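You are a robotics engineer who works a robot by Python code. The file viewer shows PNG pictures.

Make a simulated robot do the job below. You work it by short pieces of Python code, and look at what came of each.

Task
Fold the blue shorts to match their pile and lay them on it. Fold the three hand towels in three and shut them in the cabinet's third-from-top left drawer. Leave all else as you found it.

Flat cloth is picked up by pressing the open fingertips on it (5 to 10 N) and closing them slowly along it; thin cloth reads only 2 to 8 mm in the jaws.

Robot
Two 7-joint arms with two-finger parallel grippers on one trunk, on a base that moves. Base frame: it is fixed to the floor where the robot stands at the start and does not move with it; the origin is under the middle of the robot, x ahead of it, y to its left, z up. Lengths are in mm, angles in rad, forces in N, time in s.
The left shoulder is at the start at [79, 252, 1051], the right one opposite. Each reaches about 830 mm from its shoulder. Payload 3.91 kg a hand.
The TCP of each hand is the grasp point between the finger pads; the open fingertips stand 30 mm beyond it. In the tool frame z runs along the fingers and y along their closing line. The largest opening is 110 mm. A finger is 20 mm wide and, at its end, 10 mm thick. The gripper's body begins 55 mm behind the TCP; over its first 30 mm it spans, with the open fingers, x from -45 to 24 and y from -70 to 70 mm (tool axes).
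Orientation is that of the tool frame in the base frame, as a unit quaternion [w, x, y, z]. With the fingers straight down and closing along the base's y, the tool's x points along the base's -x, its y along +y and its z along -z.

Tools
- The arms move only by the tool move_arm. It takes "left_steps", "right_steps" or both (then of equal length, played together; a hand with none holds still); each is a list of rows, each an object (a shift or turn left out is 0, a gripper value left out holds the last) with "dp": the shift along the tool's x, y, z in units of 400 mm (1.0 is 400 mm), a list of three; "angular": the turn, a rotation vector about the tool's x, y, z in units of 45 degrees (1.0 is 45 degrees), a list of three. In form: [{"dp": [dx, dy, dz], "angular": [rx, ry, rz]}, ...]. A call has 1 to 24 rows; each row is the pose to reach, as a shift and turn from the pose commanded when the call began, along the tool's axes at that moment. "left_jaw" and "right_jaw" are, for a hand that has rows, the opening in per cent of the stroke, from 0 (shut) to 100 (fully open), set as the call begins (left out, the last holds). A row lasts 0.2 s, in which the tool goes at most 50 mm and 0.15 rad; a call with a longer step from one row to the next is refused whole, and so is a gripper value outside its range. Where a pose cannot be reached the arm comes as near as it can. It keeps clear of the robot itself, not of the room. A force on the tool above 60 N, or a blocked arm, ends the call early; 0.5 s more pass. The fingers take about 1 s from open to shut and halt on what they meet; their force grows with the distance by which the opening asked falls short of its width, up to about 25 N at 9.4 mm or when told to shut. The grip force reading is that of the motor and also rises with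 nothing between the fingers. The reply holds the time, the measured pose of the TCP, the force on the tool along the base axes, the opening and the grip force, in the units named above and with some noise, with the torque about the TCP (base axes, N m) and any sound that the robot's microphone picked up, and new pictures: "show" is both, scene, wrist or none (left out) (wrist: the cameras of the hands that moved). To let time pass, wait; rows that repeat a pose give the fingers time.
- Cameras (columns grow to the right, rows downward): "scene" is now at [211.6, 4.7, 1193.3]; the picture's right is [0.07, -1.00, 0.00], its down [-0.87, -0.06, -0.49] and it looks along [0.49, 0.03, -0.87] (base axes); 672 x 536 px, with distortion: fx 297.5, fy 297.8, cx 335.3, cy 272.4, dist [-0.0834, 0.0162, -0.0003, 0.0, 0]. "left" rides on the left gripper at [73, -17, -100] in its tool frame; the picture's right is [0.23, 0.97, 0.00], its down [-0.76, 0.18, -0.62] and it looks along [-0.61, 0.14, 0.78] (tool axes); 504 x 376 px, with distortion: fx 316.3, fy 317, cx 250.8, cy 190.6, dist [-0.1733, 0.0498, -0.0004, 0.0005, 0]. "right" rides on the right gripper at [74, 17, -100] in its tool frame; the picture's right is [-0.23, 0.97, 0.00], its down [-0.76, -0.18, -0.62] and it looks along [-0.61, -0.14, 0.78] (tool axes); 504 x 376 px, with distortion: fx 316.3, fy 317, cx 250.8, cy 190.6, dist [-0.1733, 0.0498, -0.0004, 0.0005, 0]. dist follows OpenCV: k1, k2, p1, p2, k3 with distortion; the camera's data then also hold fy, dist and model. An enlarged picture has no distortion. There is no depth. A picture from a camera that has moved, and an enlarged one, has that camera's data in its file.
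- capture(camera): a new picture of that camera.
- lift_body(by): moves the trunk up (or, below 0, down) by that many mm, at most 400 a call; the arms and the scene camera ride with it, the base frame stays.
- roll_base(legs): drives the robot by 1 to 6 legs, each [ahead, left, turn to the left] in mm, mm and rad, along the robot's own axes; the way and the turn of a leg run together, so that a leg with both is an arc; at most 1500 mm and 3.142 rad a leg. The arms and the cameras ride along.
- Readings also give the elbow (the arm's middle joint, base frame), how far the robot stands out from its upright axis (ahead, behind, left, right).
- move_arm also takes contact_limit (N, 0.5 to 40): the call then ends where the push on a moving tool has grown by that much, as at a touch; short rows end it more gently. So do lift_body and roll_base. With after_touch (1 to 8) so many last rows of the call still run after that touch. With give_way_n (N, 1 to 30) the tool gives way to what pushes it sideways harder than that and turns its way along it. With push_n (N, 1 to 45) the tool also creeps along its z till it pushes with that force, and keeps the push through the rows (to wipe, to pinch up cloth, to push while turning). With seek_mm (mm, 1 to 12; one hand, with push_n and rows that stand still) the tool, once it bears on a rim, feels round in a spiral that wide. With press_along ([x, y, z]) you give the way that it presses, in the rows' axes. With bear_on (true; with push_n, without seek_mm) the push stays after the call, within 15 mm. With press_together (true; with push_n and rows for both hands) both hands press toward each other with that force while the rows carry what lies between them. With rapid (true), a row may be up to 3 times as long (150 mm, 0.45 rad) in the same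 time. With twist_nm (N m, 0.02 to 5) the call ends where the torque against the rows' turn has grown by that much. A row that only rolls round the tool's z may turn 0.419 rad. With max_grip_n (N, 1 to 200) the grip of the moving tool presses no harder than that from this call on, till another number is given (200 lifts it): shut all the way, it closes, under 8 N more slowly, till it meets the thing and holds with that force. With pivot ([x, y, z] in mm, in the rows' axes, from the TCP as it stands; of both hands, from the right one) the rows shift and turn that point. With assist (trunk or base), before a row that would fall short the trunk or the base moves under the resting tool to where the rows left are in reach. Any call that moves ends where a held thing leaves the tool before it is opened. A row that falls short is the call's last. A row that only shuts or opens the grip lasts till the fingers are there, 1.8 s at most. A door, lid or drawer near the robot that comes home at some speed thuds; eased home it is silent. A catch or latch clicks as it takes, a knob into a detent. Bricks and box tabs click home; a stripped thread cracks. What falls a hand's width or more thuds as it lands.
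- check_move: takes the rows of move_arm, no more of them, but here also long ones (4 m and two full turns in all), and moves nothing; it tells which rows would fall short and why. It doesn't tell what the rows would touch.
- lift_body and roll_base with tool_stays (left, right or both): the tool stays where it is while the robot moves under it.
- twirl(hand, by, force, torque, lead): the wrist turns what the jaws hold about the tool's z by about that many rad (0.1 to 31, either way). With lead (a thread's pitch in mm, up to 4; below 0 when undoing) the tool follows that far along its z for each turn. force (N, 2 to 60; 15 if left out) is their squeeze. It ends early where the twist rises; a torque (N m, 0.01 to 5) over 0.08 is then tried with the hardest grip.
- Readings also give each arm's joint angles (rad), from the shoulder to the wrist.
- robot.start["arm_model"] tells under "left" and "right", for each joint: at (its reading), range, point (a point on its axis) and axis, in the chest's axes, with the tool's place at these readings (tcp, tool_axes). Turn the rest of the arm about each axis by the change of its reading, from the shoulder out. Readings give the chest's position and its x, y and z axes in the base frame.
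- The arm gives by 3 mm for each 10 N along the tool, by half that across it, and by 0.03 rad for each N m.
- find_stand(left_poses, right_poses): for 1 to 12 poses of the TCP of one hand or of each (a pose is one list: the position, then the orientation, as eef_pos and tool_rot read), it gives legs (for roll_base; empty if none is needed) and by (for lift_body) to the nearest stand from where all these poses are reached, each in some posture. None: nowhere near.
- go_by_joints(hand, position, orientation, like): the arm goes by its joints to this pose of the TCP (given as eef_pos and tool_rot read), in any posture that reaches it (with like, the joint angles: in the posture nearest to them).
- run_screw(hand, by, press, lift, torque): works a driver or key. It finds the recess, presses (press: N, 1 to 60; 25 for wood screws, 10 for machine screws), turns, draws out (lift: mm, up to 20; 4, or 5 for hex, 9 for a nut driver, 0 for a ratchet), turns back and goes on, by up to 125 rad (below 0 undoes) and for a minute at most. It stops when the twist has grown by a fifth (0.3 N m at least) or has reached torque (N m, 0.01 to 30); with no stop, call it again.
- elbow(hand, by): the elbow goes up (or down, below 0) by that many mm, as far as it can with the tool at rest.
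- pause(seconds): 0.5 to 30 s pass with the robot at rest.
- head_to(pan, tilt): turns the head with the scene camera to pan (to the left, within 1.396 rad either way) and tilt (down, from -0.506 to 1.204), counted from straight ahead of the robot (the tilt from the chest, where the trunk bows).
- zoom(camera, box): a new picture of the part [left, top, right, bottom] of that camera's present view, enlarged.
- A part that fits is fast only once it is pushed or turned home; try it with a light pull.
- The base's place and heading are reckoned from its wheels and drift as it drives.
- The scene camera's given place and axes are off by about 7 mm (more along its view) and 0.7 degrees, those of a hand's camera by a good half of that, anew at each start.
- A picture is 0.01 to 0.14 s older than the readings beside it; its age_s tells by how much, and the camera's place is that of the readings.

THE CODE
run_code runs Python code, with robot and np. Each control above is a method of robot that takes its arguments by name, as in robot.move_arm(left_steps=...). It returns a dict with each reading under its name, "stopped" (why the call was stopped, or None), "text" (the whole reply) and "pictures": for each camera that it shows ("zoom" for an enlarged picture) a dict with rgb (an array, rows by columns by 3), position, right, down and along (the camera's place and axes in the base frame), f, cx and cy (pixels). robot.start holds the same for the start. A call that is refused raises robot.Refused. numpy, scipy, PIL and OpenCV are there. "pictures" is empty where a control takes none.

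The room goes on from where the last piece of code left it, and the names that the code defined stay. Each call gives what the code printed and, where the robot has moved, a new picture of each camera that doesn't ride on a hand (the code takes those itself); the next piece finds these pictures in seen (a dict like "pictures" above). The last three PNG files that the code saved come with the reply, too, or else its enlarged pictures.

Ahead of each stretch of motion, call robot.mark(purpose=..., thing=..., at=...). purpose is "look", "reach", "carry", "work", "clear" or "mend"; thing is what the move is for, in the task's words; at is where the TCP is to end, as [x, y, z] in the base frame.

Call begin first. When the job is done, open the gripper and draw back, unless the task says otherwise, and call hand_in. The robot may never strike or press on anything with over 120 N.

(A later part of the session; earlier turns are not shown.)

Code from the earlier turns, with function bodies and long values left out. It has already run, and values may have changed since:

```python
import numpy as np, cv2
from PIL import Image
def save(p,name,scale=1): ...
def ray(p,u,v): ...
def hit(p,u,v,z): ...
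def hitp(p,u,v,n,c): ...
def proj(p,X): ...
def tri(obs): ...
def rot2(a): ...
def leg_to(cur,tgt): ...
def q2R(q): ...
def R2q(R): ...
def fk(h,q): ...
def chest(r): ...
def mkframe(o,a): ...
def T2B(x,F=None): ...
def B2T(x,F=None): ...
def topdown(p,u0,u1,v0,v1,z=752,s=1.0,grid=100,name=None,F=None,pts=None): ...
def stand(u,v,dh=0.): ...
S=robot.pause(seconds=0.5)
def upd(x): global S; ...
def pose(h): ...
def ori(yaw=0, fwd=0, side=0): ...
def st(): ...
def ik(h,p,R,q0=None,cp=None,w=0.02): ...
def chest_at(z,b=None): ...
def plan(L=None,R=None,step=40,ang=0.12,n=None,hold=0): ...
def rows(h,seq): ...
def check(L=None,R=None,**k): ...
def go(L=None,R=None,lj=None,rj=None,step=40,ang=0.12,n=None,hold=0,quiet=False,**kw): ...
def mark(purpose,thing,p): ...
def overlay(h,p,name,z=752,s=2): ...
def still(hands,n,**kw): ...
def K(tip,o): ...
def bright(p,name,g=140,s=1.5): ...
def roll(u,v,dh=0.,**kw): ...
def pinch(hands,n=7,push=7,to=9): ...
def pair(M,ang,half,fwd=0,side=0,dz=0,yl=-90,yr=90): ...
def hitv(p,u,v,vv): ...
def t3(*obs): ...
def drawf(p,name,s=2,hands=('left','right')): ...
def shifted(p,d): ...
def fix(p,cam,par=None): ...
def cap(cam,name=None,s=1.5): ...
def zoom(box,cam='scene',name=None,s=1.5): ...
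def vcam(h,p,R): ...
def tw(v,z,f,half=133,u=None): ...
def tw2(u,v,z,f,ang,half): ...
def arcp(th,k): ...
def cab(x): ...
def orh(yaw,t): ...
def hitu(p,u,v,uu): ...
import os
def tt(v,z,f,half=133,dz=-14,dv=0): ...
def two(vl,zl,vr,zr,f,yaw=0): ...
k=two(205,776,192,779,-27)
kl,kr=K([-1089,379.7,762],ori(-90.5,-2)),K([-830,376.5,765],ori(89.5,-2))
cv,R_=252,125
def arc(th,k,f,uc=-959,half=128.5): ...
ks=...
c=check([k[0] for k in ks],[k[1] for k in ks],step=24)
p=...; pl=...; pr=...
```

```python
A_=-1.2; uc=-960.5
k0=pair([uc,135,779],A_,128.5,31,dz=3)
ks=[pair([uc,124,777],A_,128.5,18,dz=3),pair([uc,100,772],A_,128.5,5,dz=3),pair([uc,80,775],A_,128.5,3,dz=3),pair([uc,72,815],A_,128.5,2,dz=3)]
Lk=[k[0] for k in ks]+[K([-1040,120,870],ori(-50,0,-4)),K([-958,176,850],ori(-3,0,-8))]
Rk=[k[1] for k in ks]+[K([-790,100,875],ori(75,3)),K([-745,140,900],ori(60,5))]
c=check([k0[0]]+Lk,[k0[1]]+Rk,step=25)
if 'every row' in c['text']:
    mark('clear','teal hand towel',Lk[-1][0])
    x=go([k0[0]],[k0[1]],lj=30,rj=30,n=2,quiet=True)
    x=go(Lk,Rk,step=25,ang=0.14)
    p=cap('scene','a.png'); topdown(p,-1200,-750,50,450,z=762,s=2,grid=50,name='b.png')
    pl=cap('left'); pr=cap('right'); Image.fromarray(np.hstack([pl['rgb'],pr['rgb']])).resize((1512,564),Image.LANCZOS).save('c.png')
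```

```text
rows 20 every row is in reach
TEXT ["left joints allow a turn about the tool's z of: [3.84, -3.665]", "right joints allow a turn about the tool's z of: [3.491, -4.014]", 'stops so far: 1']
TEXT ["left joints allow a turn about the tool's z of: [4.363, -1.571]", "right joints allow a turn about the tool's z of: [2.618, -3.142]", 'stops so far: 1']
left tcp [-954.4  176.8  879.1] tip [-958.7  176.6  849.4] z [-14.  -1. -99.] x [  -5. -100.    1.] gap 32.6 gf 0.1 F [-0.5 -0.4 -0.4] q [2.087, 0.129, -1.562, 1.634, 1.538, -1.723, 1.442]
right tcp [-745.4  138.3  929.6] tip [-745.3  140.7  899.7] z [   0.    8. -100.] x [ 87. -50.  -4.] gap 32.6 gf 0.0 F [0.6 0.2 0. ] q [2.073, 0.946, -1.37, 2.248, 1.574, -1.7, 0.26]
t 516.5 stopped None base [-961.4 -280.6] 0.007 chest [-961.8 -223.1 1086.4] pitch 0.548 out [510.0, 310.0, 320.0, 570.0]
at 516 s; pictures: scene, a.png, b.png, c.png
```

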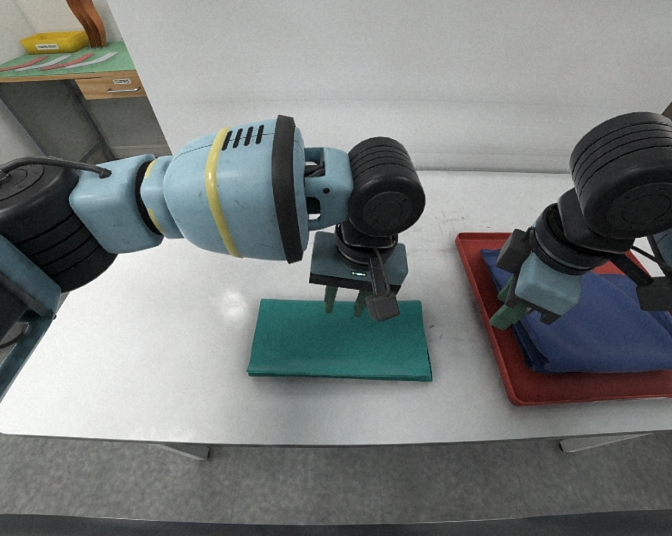

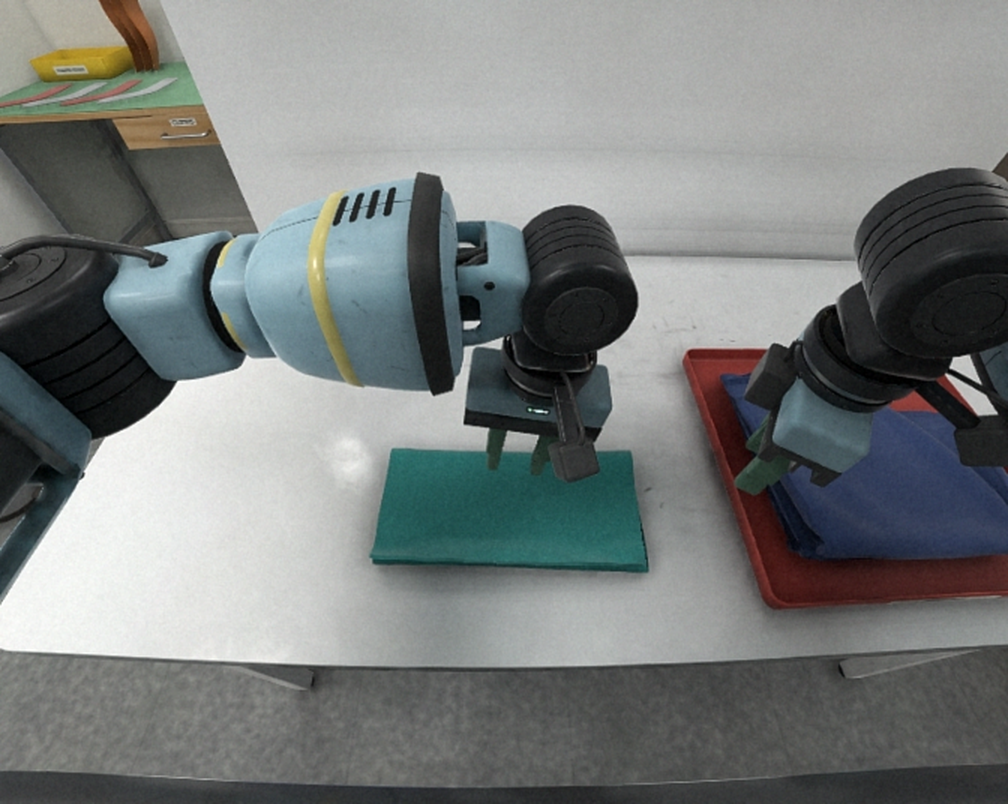

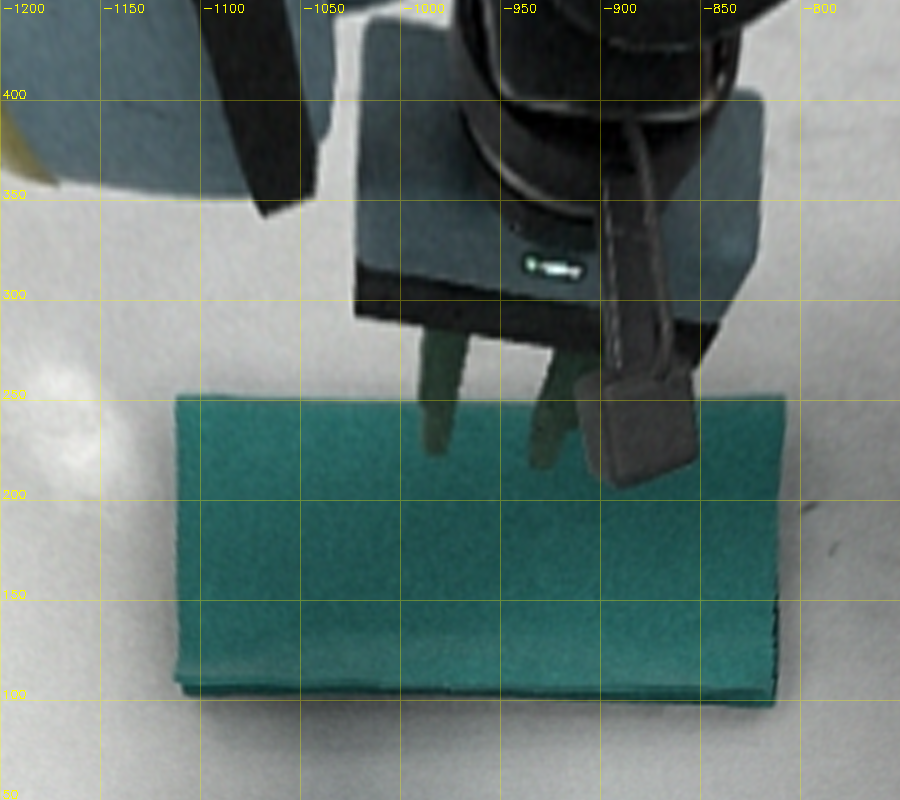

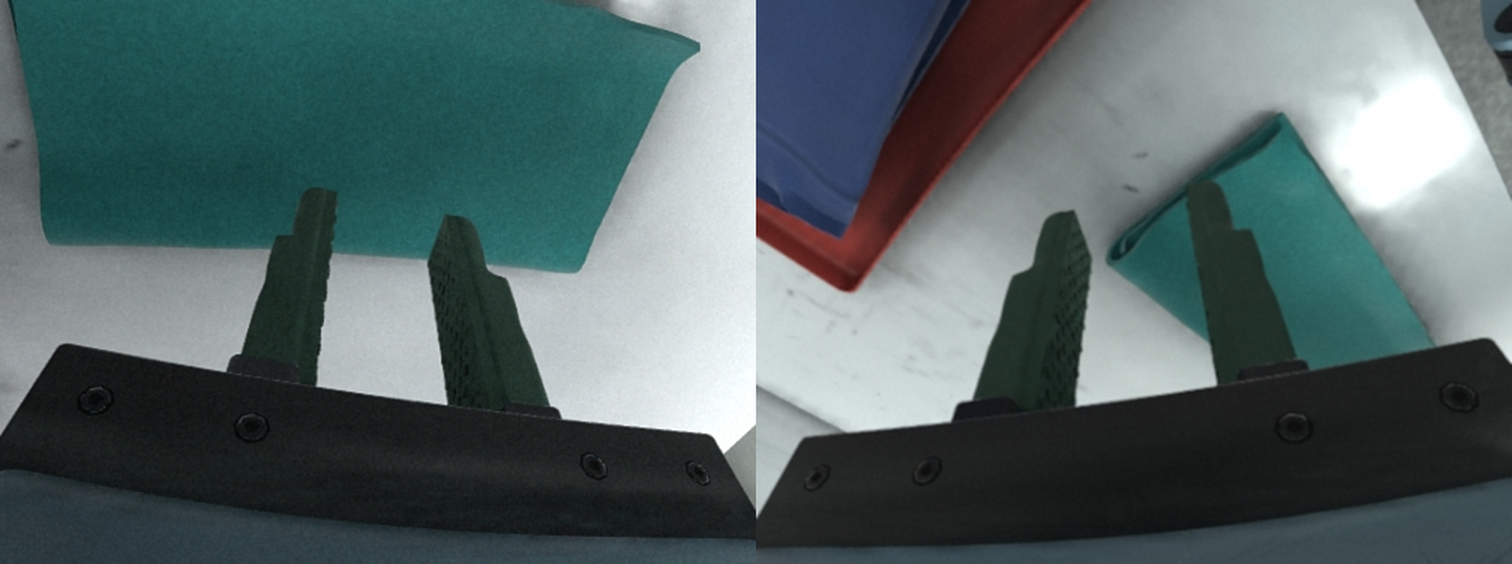

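```python
mark('reach','teal hand towel',[-824,173,795])
x=roll(-833,-280,0.005)
x=go([K([-824,173,803],ori(-3,0,-8))],None,lj=46,step=25,hold=1)
pl=cap('left'); overlay('left',pl,'a.png',760,2)
topdown(pl,-930,-730,80,300,z=760,s=3.5,grid=25,name='b.png');
```

```text
TEXT ['stops so far: 1']
TEXT ["left joints allow a turn about the tool's z of: [4.363, -1.571]", 'stops so far: 1']
left tcp [-820.4  172.6  832.5] tip [-824.6  172.6  802.8] z [-14.   0. -99.] x [  -5. -100.    1.] gap 50.7 gf 0.0 F [-0.5 -0.2 -0.1] q [2.011, 0.119, -1.614, 1.635, 1.45, -1.662, 1.456]
right tcp [-615.4  138.5  929.9] tip [-615.2  141.   900. ] z [   1.    8. -100.] x [ 87. -50.  -4.] gap 32.6 gf 0.0 F [ 0.5  0.2 -0.1] q [2.073, 0.948, -1.37, 2.253, 1.574, -1.7, 0.26]
t 519.4 stopped None base [-835.4 -277.3] 0.011 chest [-832.2 -222.1 1086.6] pitch 0.548 out [500.0, 310.0, 320.0, 570.0]
at 519 s; pictures: scene, a.png, b.png
```

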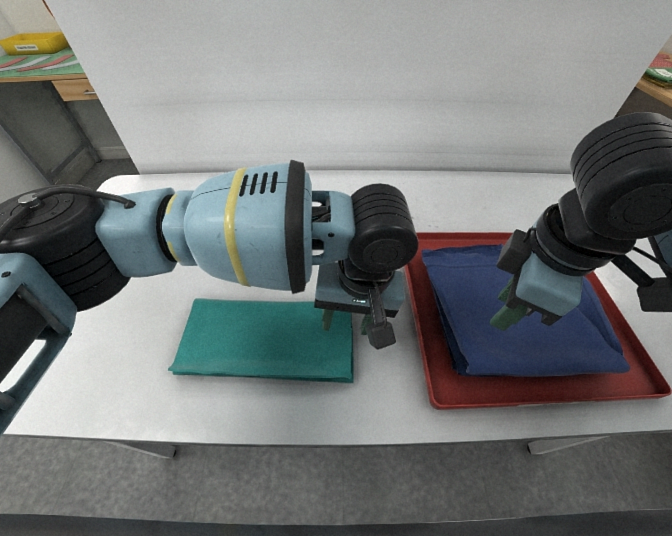

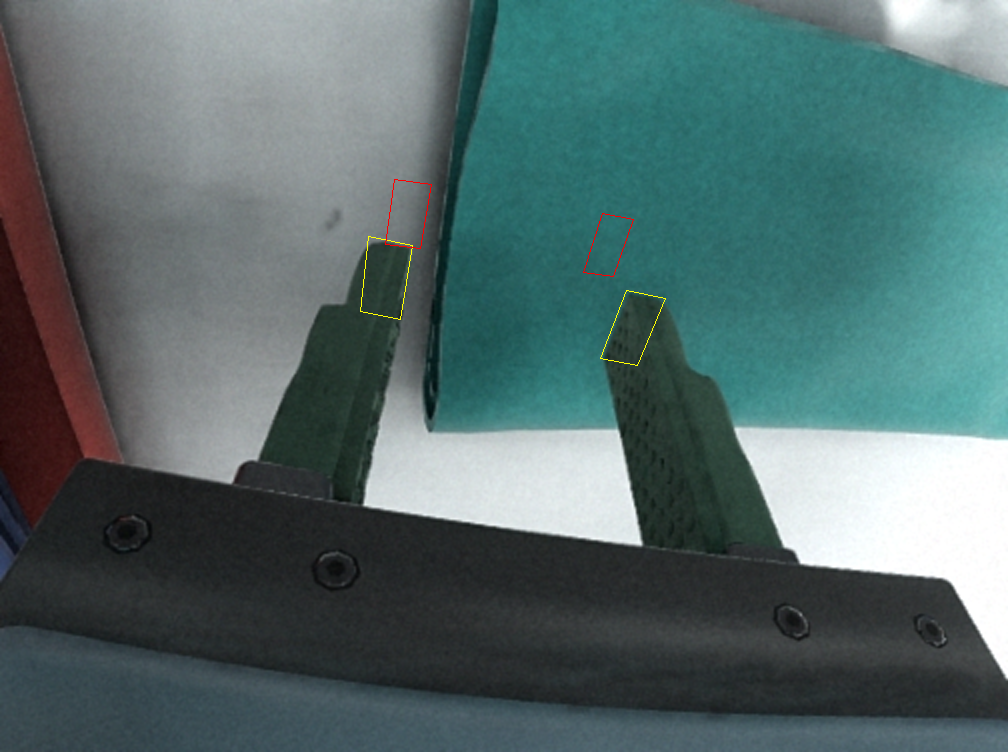

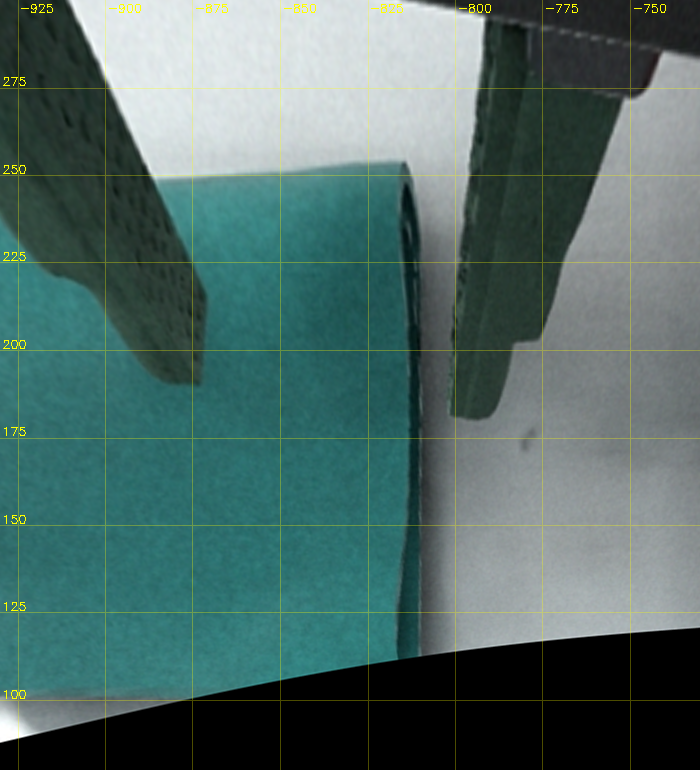

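```python
x=go([K([-826.5,173,768],ori(-2,0,-8))],None,step=20,quiet=True)
still(['left'],6,push_n=8)
pinch(['left'],n=3,push=8); st()
pl=cap('left','a.png',2)
for f in (0,8,14):
    Lk=[K([-840,174,800],ori(-2,0,-8)),K([-888,180,915],ori(-3,f*.25,-5)),K([-950,192,1030],ori(-3,f*.6,-2)),K([-988,200,1125],ori(-3,f,0))]
    print(f,end=' '); c=check(Lk,None,step=30)
```

```text
TEXT ["left joints allow a turn about the tool's z of: [4.363, -1.571]", 'stops so far: 1']
TEXT ['stops so far: 1']
TEXT ['stops so far: 1']
slow [(18.0, 5.2)] 525.0
TEXT ['stops so far: 1']
full [(11.6, 23.5)] 525.9
left tcp [-824.5  173.8  786.2] tip [-828.8  173.8  756.5] z [-14.  -0. -99.] x [  -3. -100.    1.] gap 11.6 gf 23.5 F [-1.2 -0.5  9.7] q [1.932, 0.122, -1.658, 1.602, 1.37, -1.611, 1.456]
right tcp [-615.4  138.1  930. ] tip [-615.2  140.6  900.1] z [   1.    8. -100.] x [ 87. -50.  -4.] gap 32.6 gf 0.0 F [ 0.6  0.1 -0.1] q [2.073, 0.948, -1.37, 2.253, 1.574, -1.7, 0.26]
t 525.9 stopped None base [-835.4 -277.3] 0.011 chest [-832.2 -222.5 1086.6] pitch 0.547 out [500.0, 310.0, 320.0, 570.0]
0 rows 14 every row is in reach
8 rows 14 every row is in reach
14 rows 14 every row is in reach
at 526 s; pictures: scene, a.png
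```

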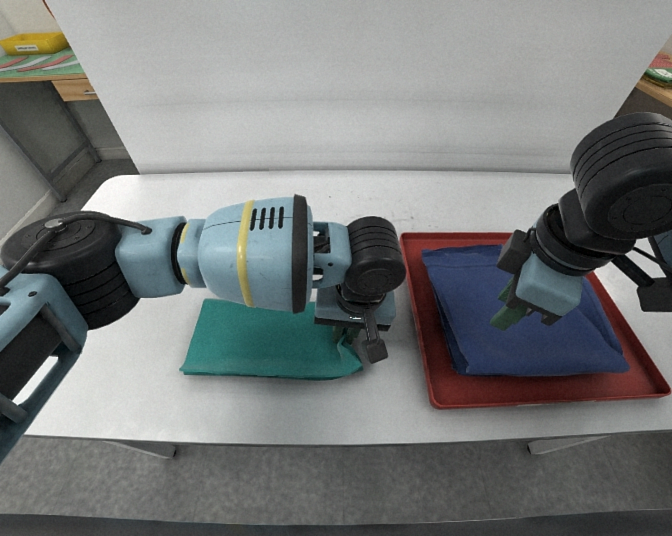

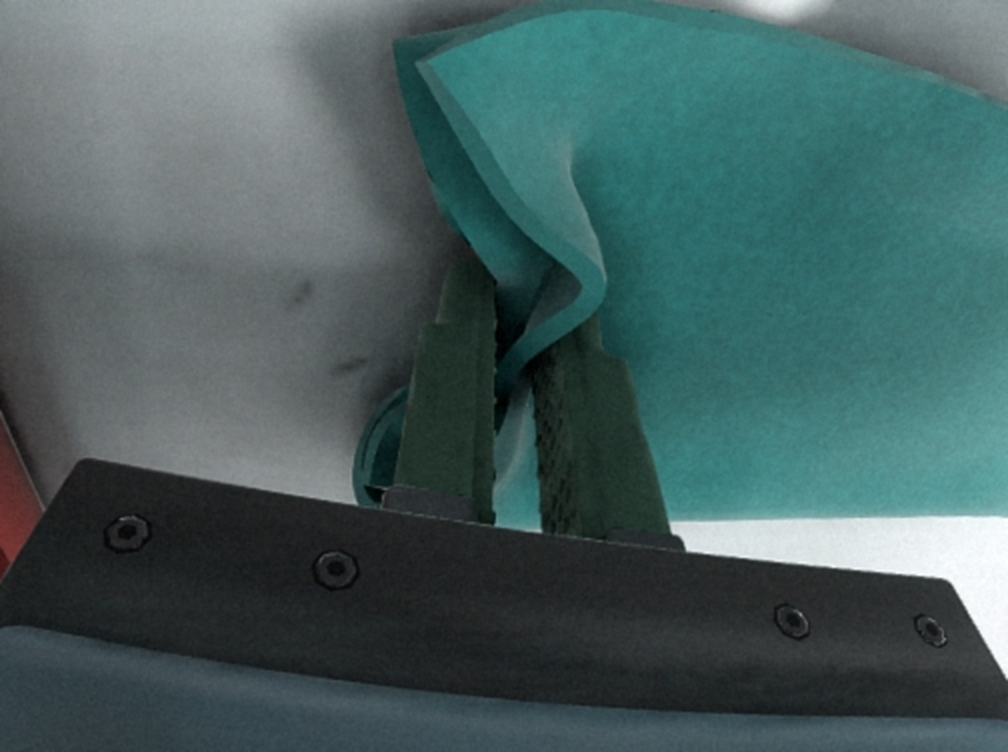

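```python
f=4
Lk=[K([-840,174,800],ori(-2,0,-8)),K([-888,180,915],ori(-3,f*.25,-5)),K([-950,192,1030],ori(-3,f*.6,-2)),K([-988,200,1130],ori(-3,f,0))]
mark('carry','teal hand towel',Lk[-1][0])
x=go(Lk[:2],None,step=30)
pr=cap('right','b.png',1.5); z=zoom([150,200,400,400],'scene'); bright(z,'a.png',230,1.5)
```

```text
TEXT ["left joints allow a turn about the tool's z of: [4.363, -1.571]", 'stops so far: 1']
off target left [-0.3 -0.3 -4.4] 0.003
left tcp [-885.7  179.2  940.5] tip [-888.2  179.6  910.6] z [  -8.    2. -100.] x [  -5. -100.   -1.] gap 8.3 gf 24.7 F [-0.7 -0.1 -1. ] q [2.175, 0.339, -1.473, 1.81, 1.623, -1.752, 1.41]
right tcp [-615.2  138.5  929.6] tip [-615.1  141.   899.7] z [   0.    8. -100.] x [ 87. -50.  -4.] gap 32.6 gf 0.0 F [0.4 0.3 0.2] q [2.073, 0.948, -1.37, 2.253, 1.574, -1.7, 0.26]
t 527.6 stopped None base [-835.4 -277.4] 0.011 chest [-831.9 -221.9 1086.5] pitch 0.548 out [500.0, 310.0, 390.0, 570.0]
at 528 s; pictures: scene, b.png, a.png
```

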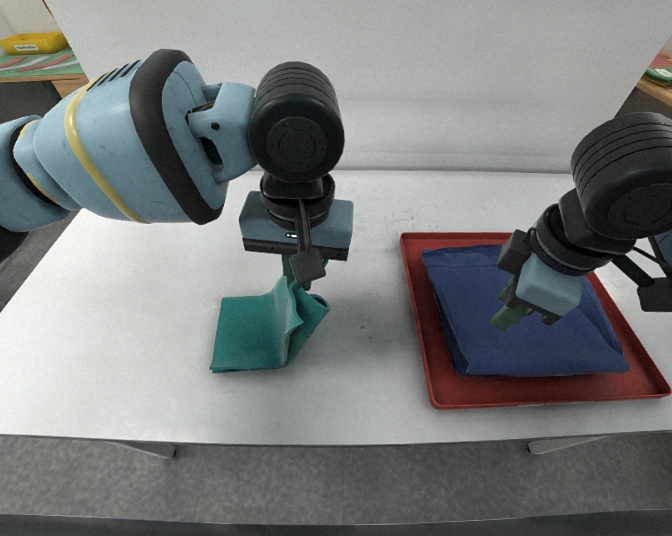

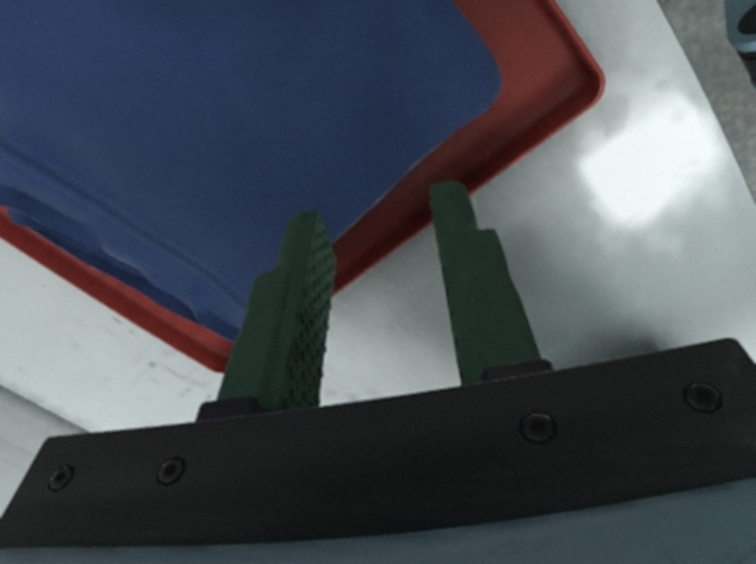

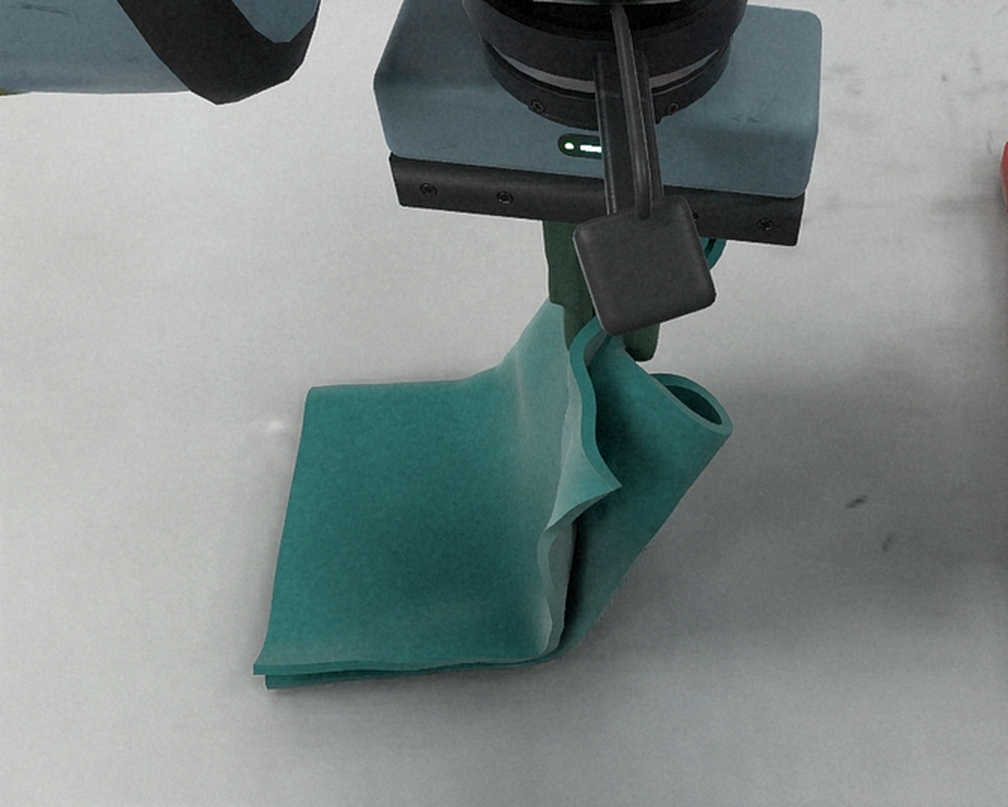

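```python
pl=cap('left'); bright(pl,'a.png',220,2)
z=zoom([265,235,345,325],'scene'); bright(z,'b.png',200,1.5)
zl=zoom([150,60,350,280],'left'); bright(zl,'c.png',160,2)
```

```text
at 528 s; pictures: a.png, b.png, c.png
```

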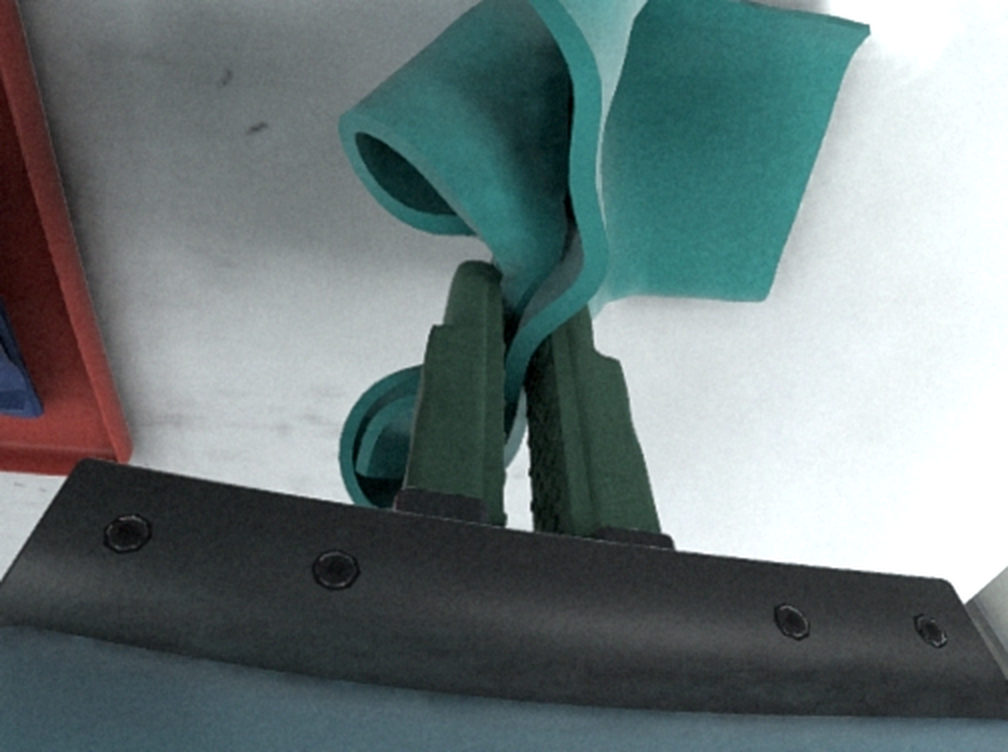

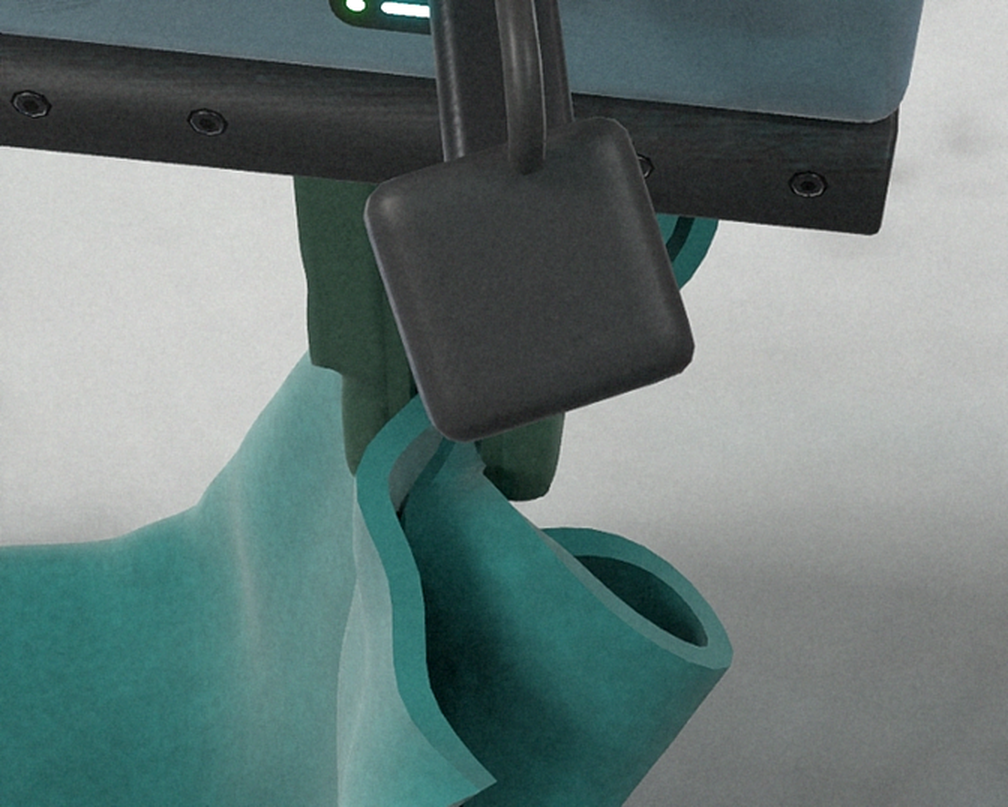

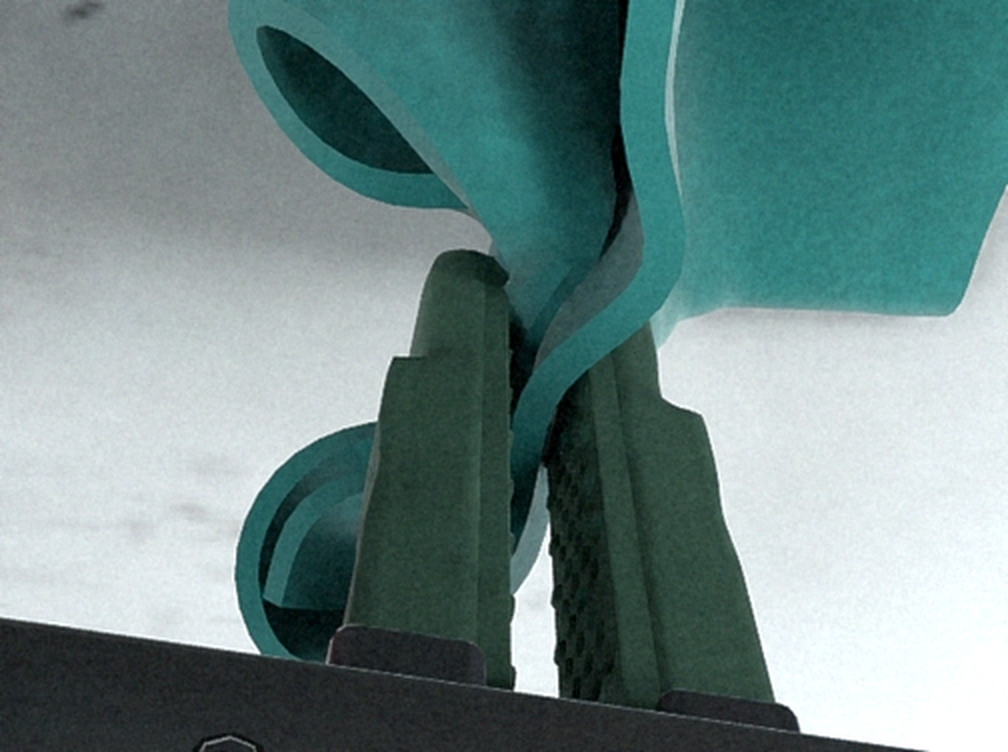

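```python
x=go(Lk[2:],None,step=28)
p=cap('scene','a.png',1.5); pl=cap('left'); bright(pl,'b.png',220,1.6)
```

```text
TEXT ["left joints allow a turn about the tool's z of: [4.014, -1.92]", 'stops so far: 1']
left tcp [-988.2  196.5 1159.6] tip [-988.1  198.7 1129.7] z [   0.    7. -100.] x [  -5. -100.   -7.] gap 8.2 gf 25.2 F [-0.5 -0.1 -1.4] q [2.63, 0.555, -1.429, 1.614, 1.981, -1.909, 1.094]
right tcp [-615.4  138.5  929.7] tip [-615.3  140.9  899.8] z [   0.    8. -100.] x [ 87. -50.  -4.] gap 32.6 gf 0.0 F [0.6 0.4 0.2] q [2.075, 0.948, -1.37, 2.253, 1.576, -1.7, 0.26]
t 530.7 stopped None base [-835.4 -277.3] 0.011 chest [-832.1 -222.  1086.3] pitch 0.548 out [520.0, 310.0, 470.0, 570.0]
at 531 s; pictures: scene, a.png, b.png
```

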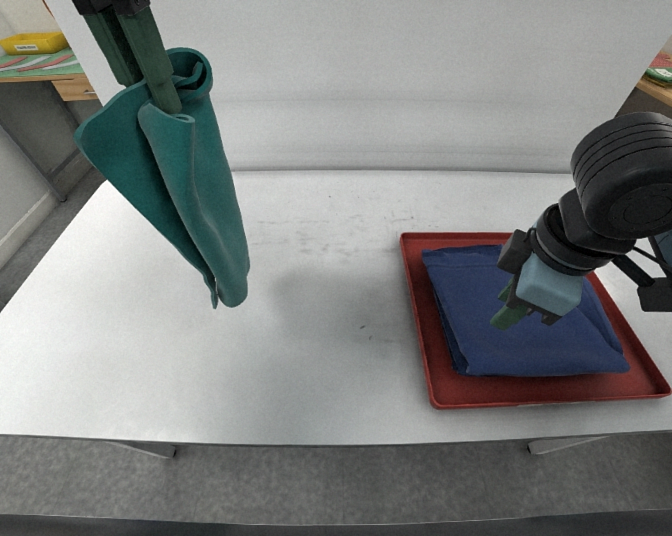

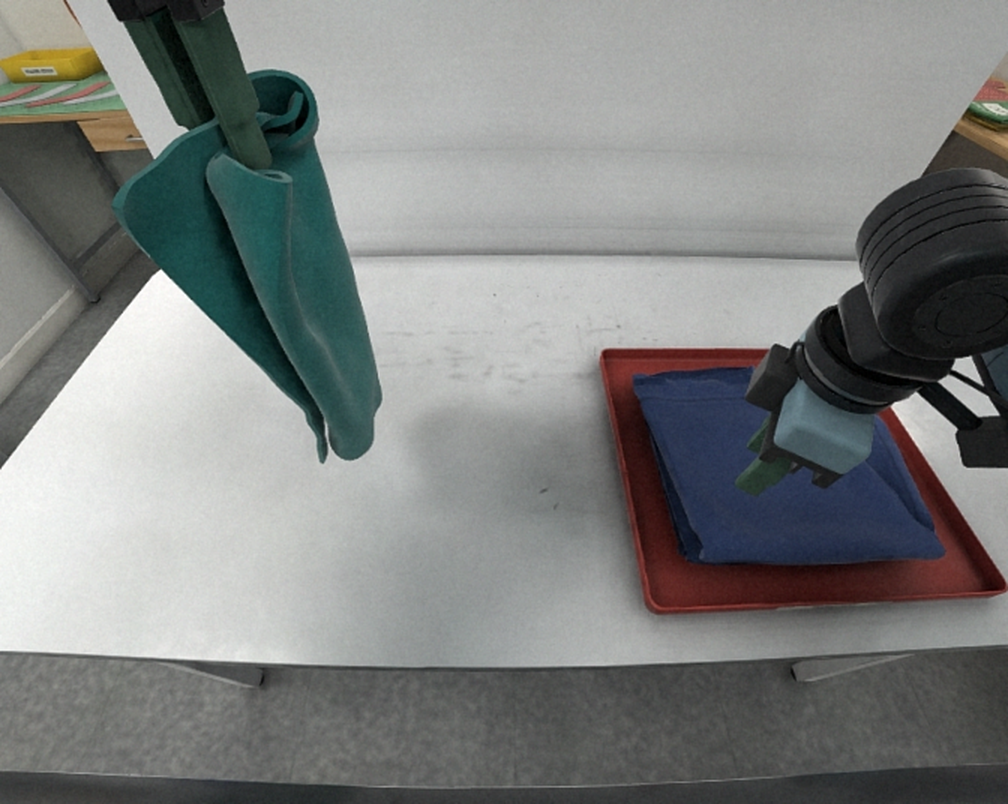

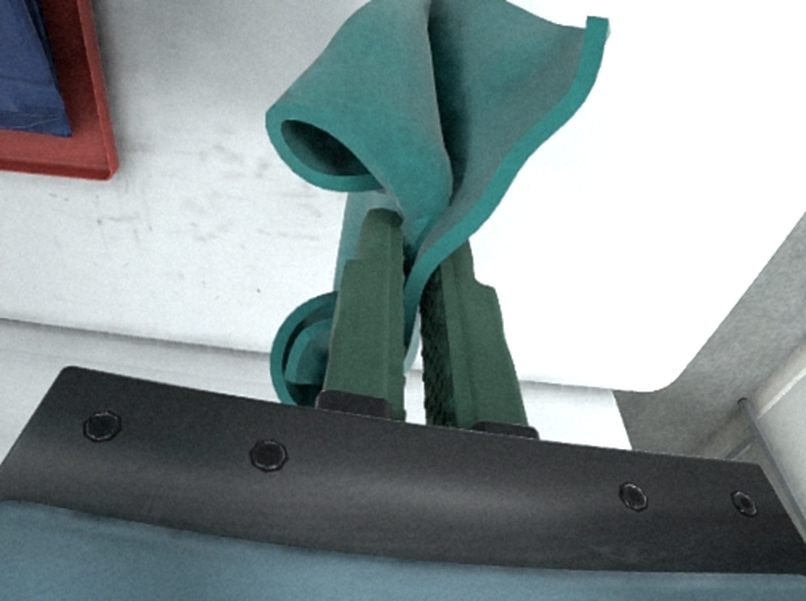

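```python
mark('carry','teal hand towel',[575,-230,1160])
b=S['robot x, y, heading']; w1=stand(-250,-378,0); w2=stand(100,-385,-np.pi/2)
x=upd(robot.roll_base(legs=[leg_to(b,w1),leg_to(w1,w2)])); print(x['stopped'],[l for l in x['text'].split('\n') if not l.startswith(('t:','left','right','trunk travel','robot x','stands out','chest ','head pan'))])
upd(robot.head_to(pan=0.6,tilt=1.0)); st()
p=cap('scene','a.png',1.5); pl=cap('left','c.png',1.5)
topdown(p,380,760,-220,330,z=515,s=1.6,grid=50,name='b.png');
```

```text
None ['stops so far: 1', 'cut short: leg 2']
left tcp [ 592.7 -259.4 1159.6] tip [ 594.8 -259.7 1129.7] z [   7.   -1. -100.] x [-99.  11.  -7.] gap 7.7 gf 23.7 F [-0.1  0.4 -1.1] q [2.628, 0.555, -1.428, 1.613, 1.979, -1.909, 1.091]
right tcp [ 513.6 -628.6  929.6] tip [ 516.  -628.8  899.7] z [   8.   -1. -100.] x [-55. -84.  -4.] gap 32.6 gf 0.1 F [ 0.  -0.6  0.2] q [2.075, 0.948, -1.368, 2.253, 1.576, -1.7, 0.26]
t 542.5 stopped None base [ 106.6 -388. ] -1.615 chest [ 165.5 -392.  1086.2] pitch 0.548 out [520.0, 310.0, 470.0, 570.0]
at 543 s; pictures: scene, a.png, c.png, b.png
```

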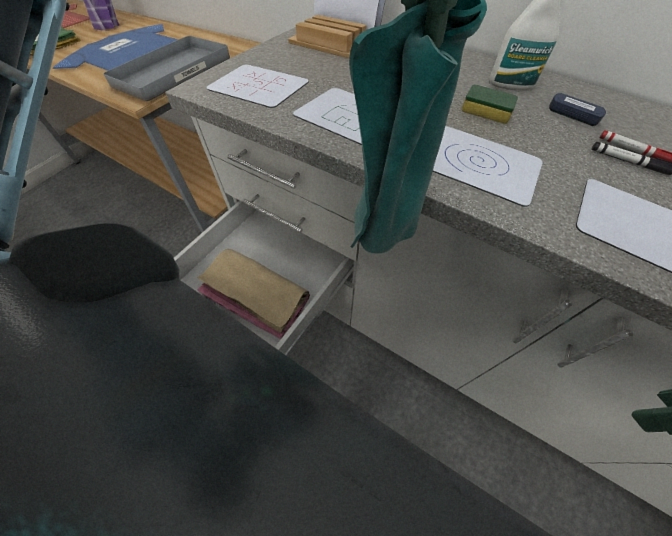

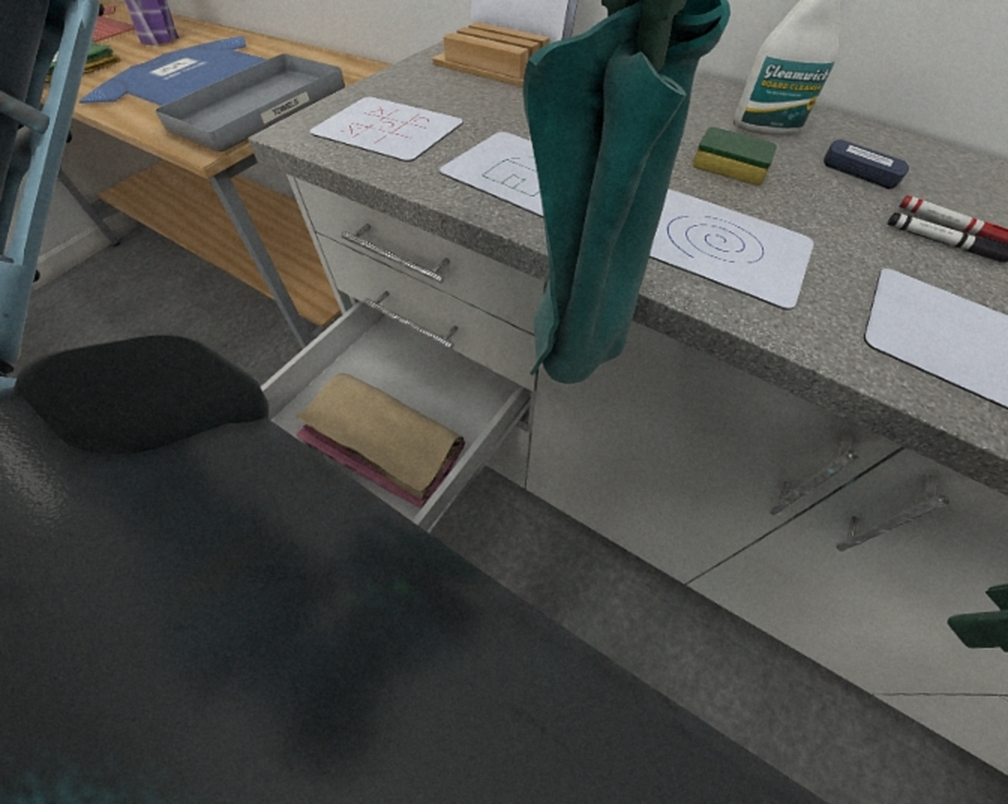

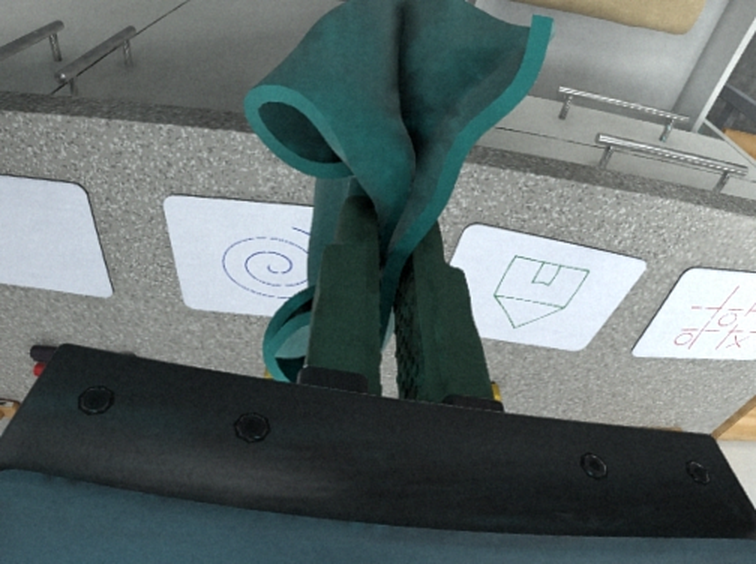

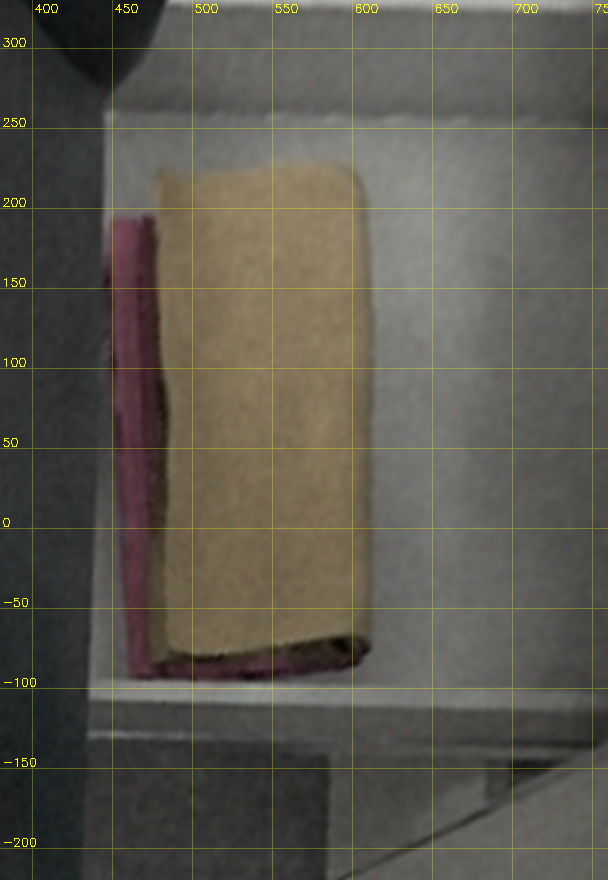

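```python
L1=[K([572,-100,1075],ori(-92,0,3)),K([550,100,950],ori(-89,5,3)),K([540,222,835],ori(-86,8,3))]
L2=[K([538,218,792],ori(-86,10,3)),K([538,193,755],ori(-86,12,3)),K([540,70,640],ori(-88,16,3)),K([542,-30,556],ori(-89,10,3)),K([542,-43,533],ori(-89,5,3))]
c=check(L1+L2,None,step=35)
if 'every row' in c['text']:
    mark('carry','teal hand towel',L2[-1][0])
    x=go(L1,None,step=28,hold=2)
    pl=cap('left','b.png',1.5)
    z=zoom([110,130,360,360],'scene'); bright(z,'c.png',200,1.5)
```

```text
rows 29 every row is in reach
TEXT ["left joints allow a turn about the tool's z of: [3.142, -2.793]", 'stops so far: 1']
left tcp [538.2 218.4 865.3] tip [539.7 222.6 835.6] z [  5.  14. -99.] x [-100.   -6.   -6.] gap 7.7 gf 24.4 F [-0.3  0.5 -1. ] q [2.136, 1.625, -1.653, 1.677, 1.417, -1.47, 0.18]
right tcp [ 513.4 -628.5  929.7] tip [ 515.8 -628.8  899.8] z [   8.   -1. -100.] x [-55. -84.  -4.] gap 32.6 gf 0.0 F [ 0.1 -0.5  0.1] q [2.075, 0.948, -1.368, 2.253, 1.576, -1.7, 0.26]
t 548.3 stopped None base [ 106.6 -388. ] -1.615 chest [ 165.4 -392.  1086.3] pitch 0.548 out [470.0, 310.0, 670.0, 570.0]
at 549 s; pictures: scene, b.png, c.png
```

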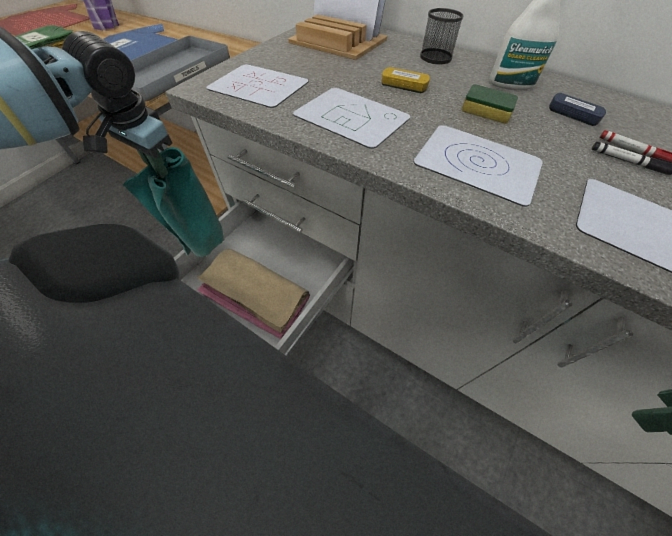

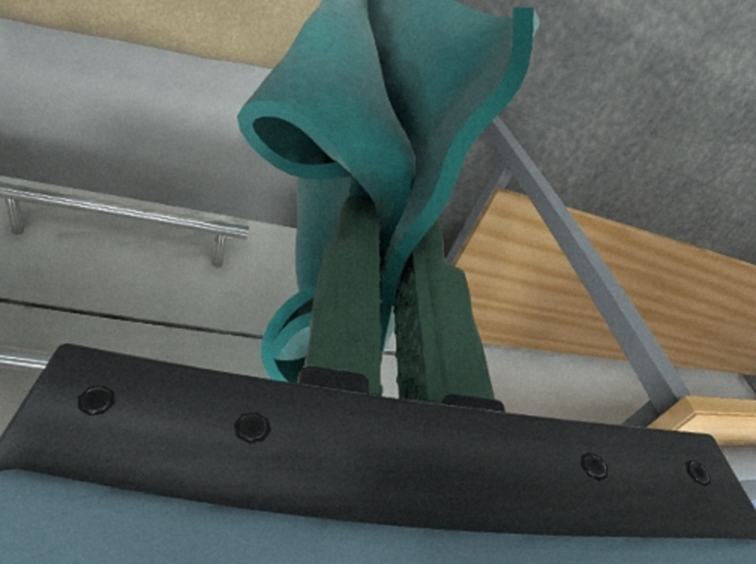

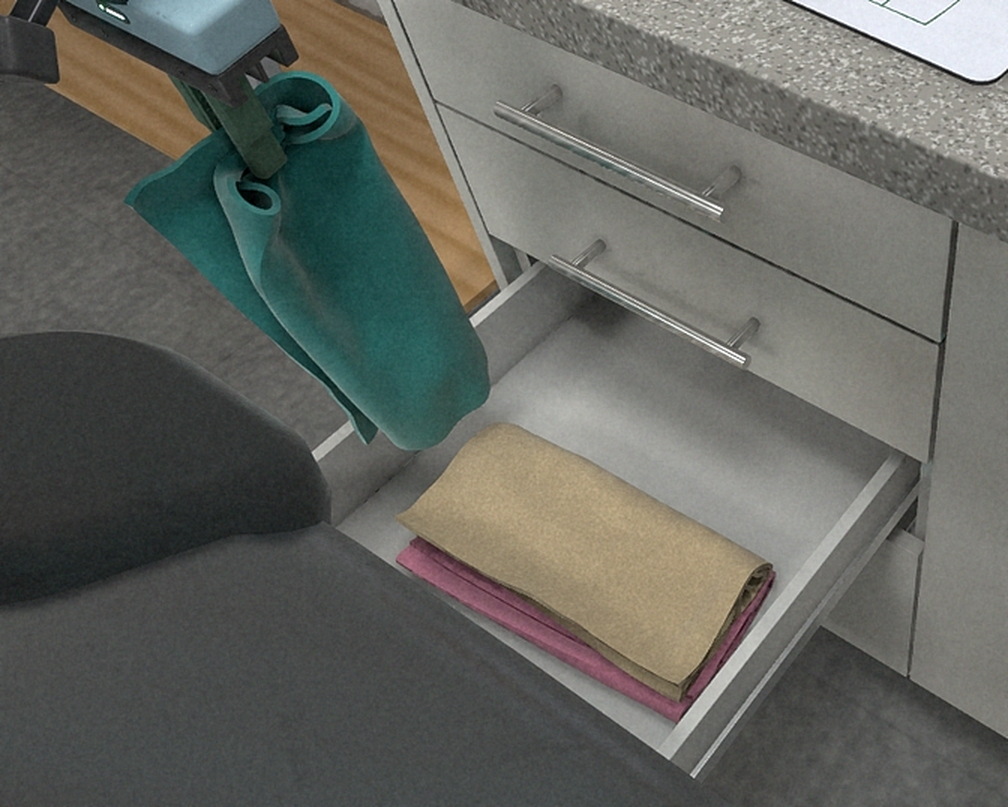

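```python
for zz in (550,565,580): print(zz,[B2T(hit(z,a/1.5,b/1.5,zz)) for a,b in ((415,450),(488,395),(368,442))])
L2=[K([533,216,794],ori(-87,10,3)),K([533,190,757],ori(-87,12,3)),K([537,68,642],ori(-88,16,3)),K([540,-28,560],ori(-89,10,3))]
c=check(L2,None,step=25)
if 'every row' in c['text']:
    x=go(L2,None,step=25)
    z=zoom([150,170,370,370],'scene'); bright(z,'c.png',200,1.5); pl=cap('left'); bright(pl,'b.png',220,1.8)
    p=cap('scene'); topdown(p,380,760,-220,330,z=530,s=1.6,grid=50,name='a.png')
```

```text
550 [array([527.7, 230.7, 550. ]), array([605.3, 220.4, 550. ]), array([512.6, 271.3, 550. ])]
565 [array([522.8, 217.6, 565. ]), array([598.7, 207.6, 565. ]), array([508. , 257.4, 565. ])]
580 [array([517.9, 204.6, 580. ]), array([592. , 194.8, 580. ]), array([503.4, 243.4, 580. ])]
rows 16 every row is in reach
TEXT ["left joints allow a turn about the tool's z of: [4.363, -1.92]", 'stops so far: 1']
left tcp [539.4 -33.8 589.1] tip [541.1 -28.6 559.6] z [  6.  17. -98.] x [-100.   -2.   -6.] gap 7.5 gf 24.3 F [-0.4  0.8 -0.5] q [1.723, 0.986, -2.028, 1.752, 0.953, -0.998, 1.15]
right tcp [ 513.3 -628.1  929.7] tip [ 515.8 -628.4  899.8] z [   8.   -1. -100.] x [-55. -84.  -4.] gap 32.6 gf 0.1 F [ 0.3 -0.3  0. ] q [2.073, 0.948, -1.37, 2.253, 1.574, -1.698, 0.26]
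t 555.5 stopped None base [ 106.6 -388. ] -1.614 chest [ 165.  -391.9 1086.6] pitch 0.548 out [470.0, 310.0, 590.0, 570.0]
at 556 s; pictures: scene, c.png, b.png, a.png
```

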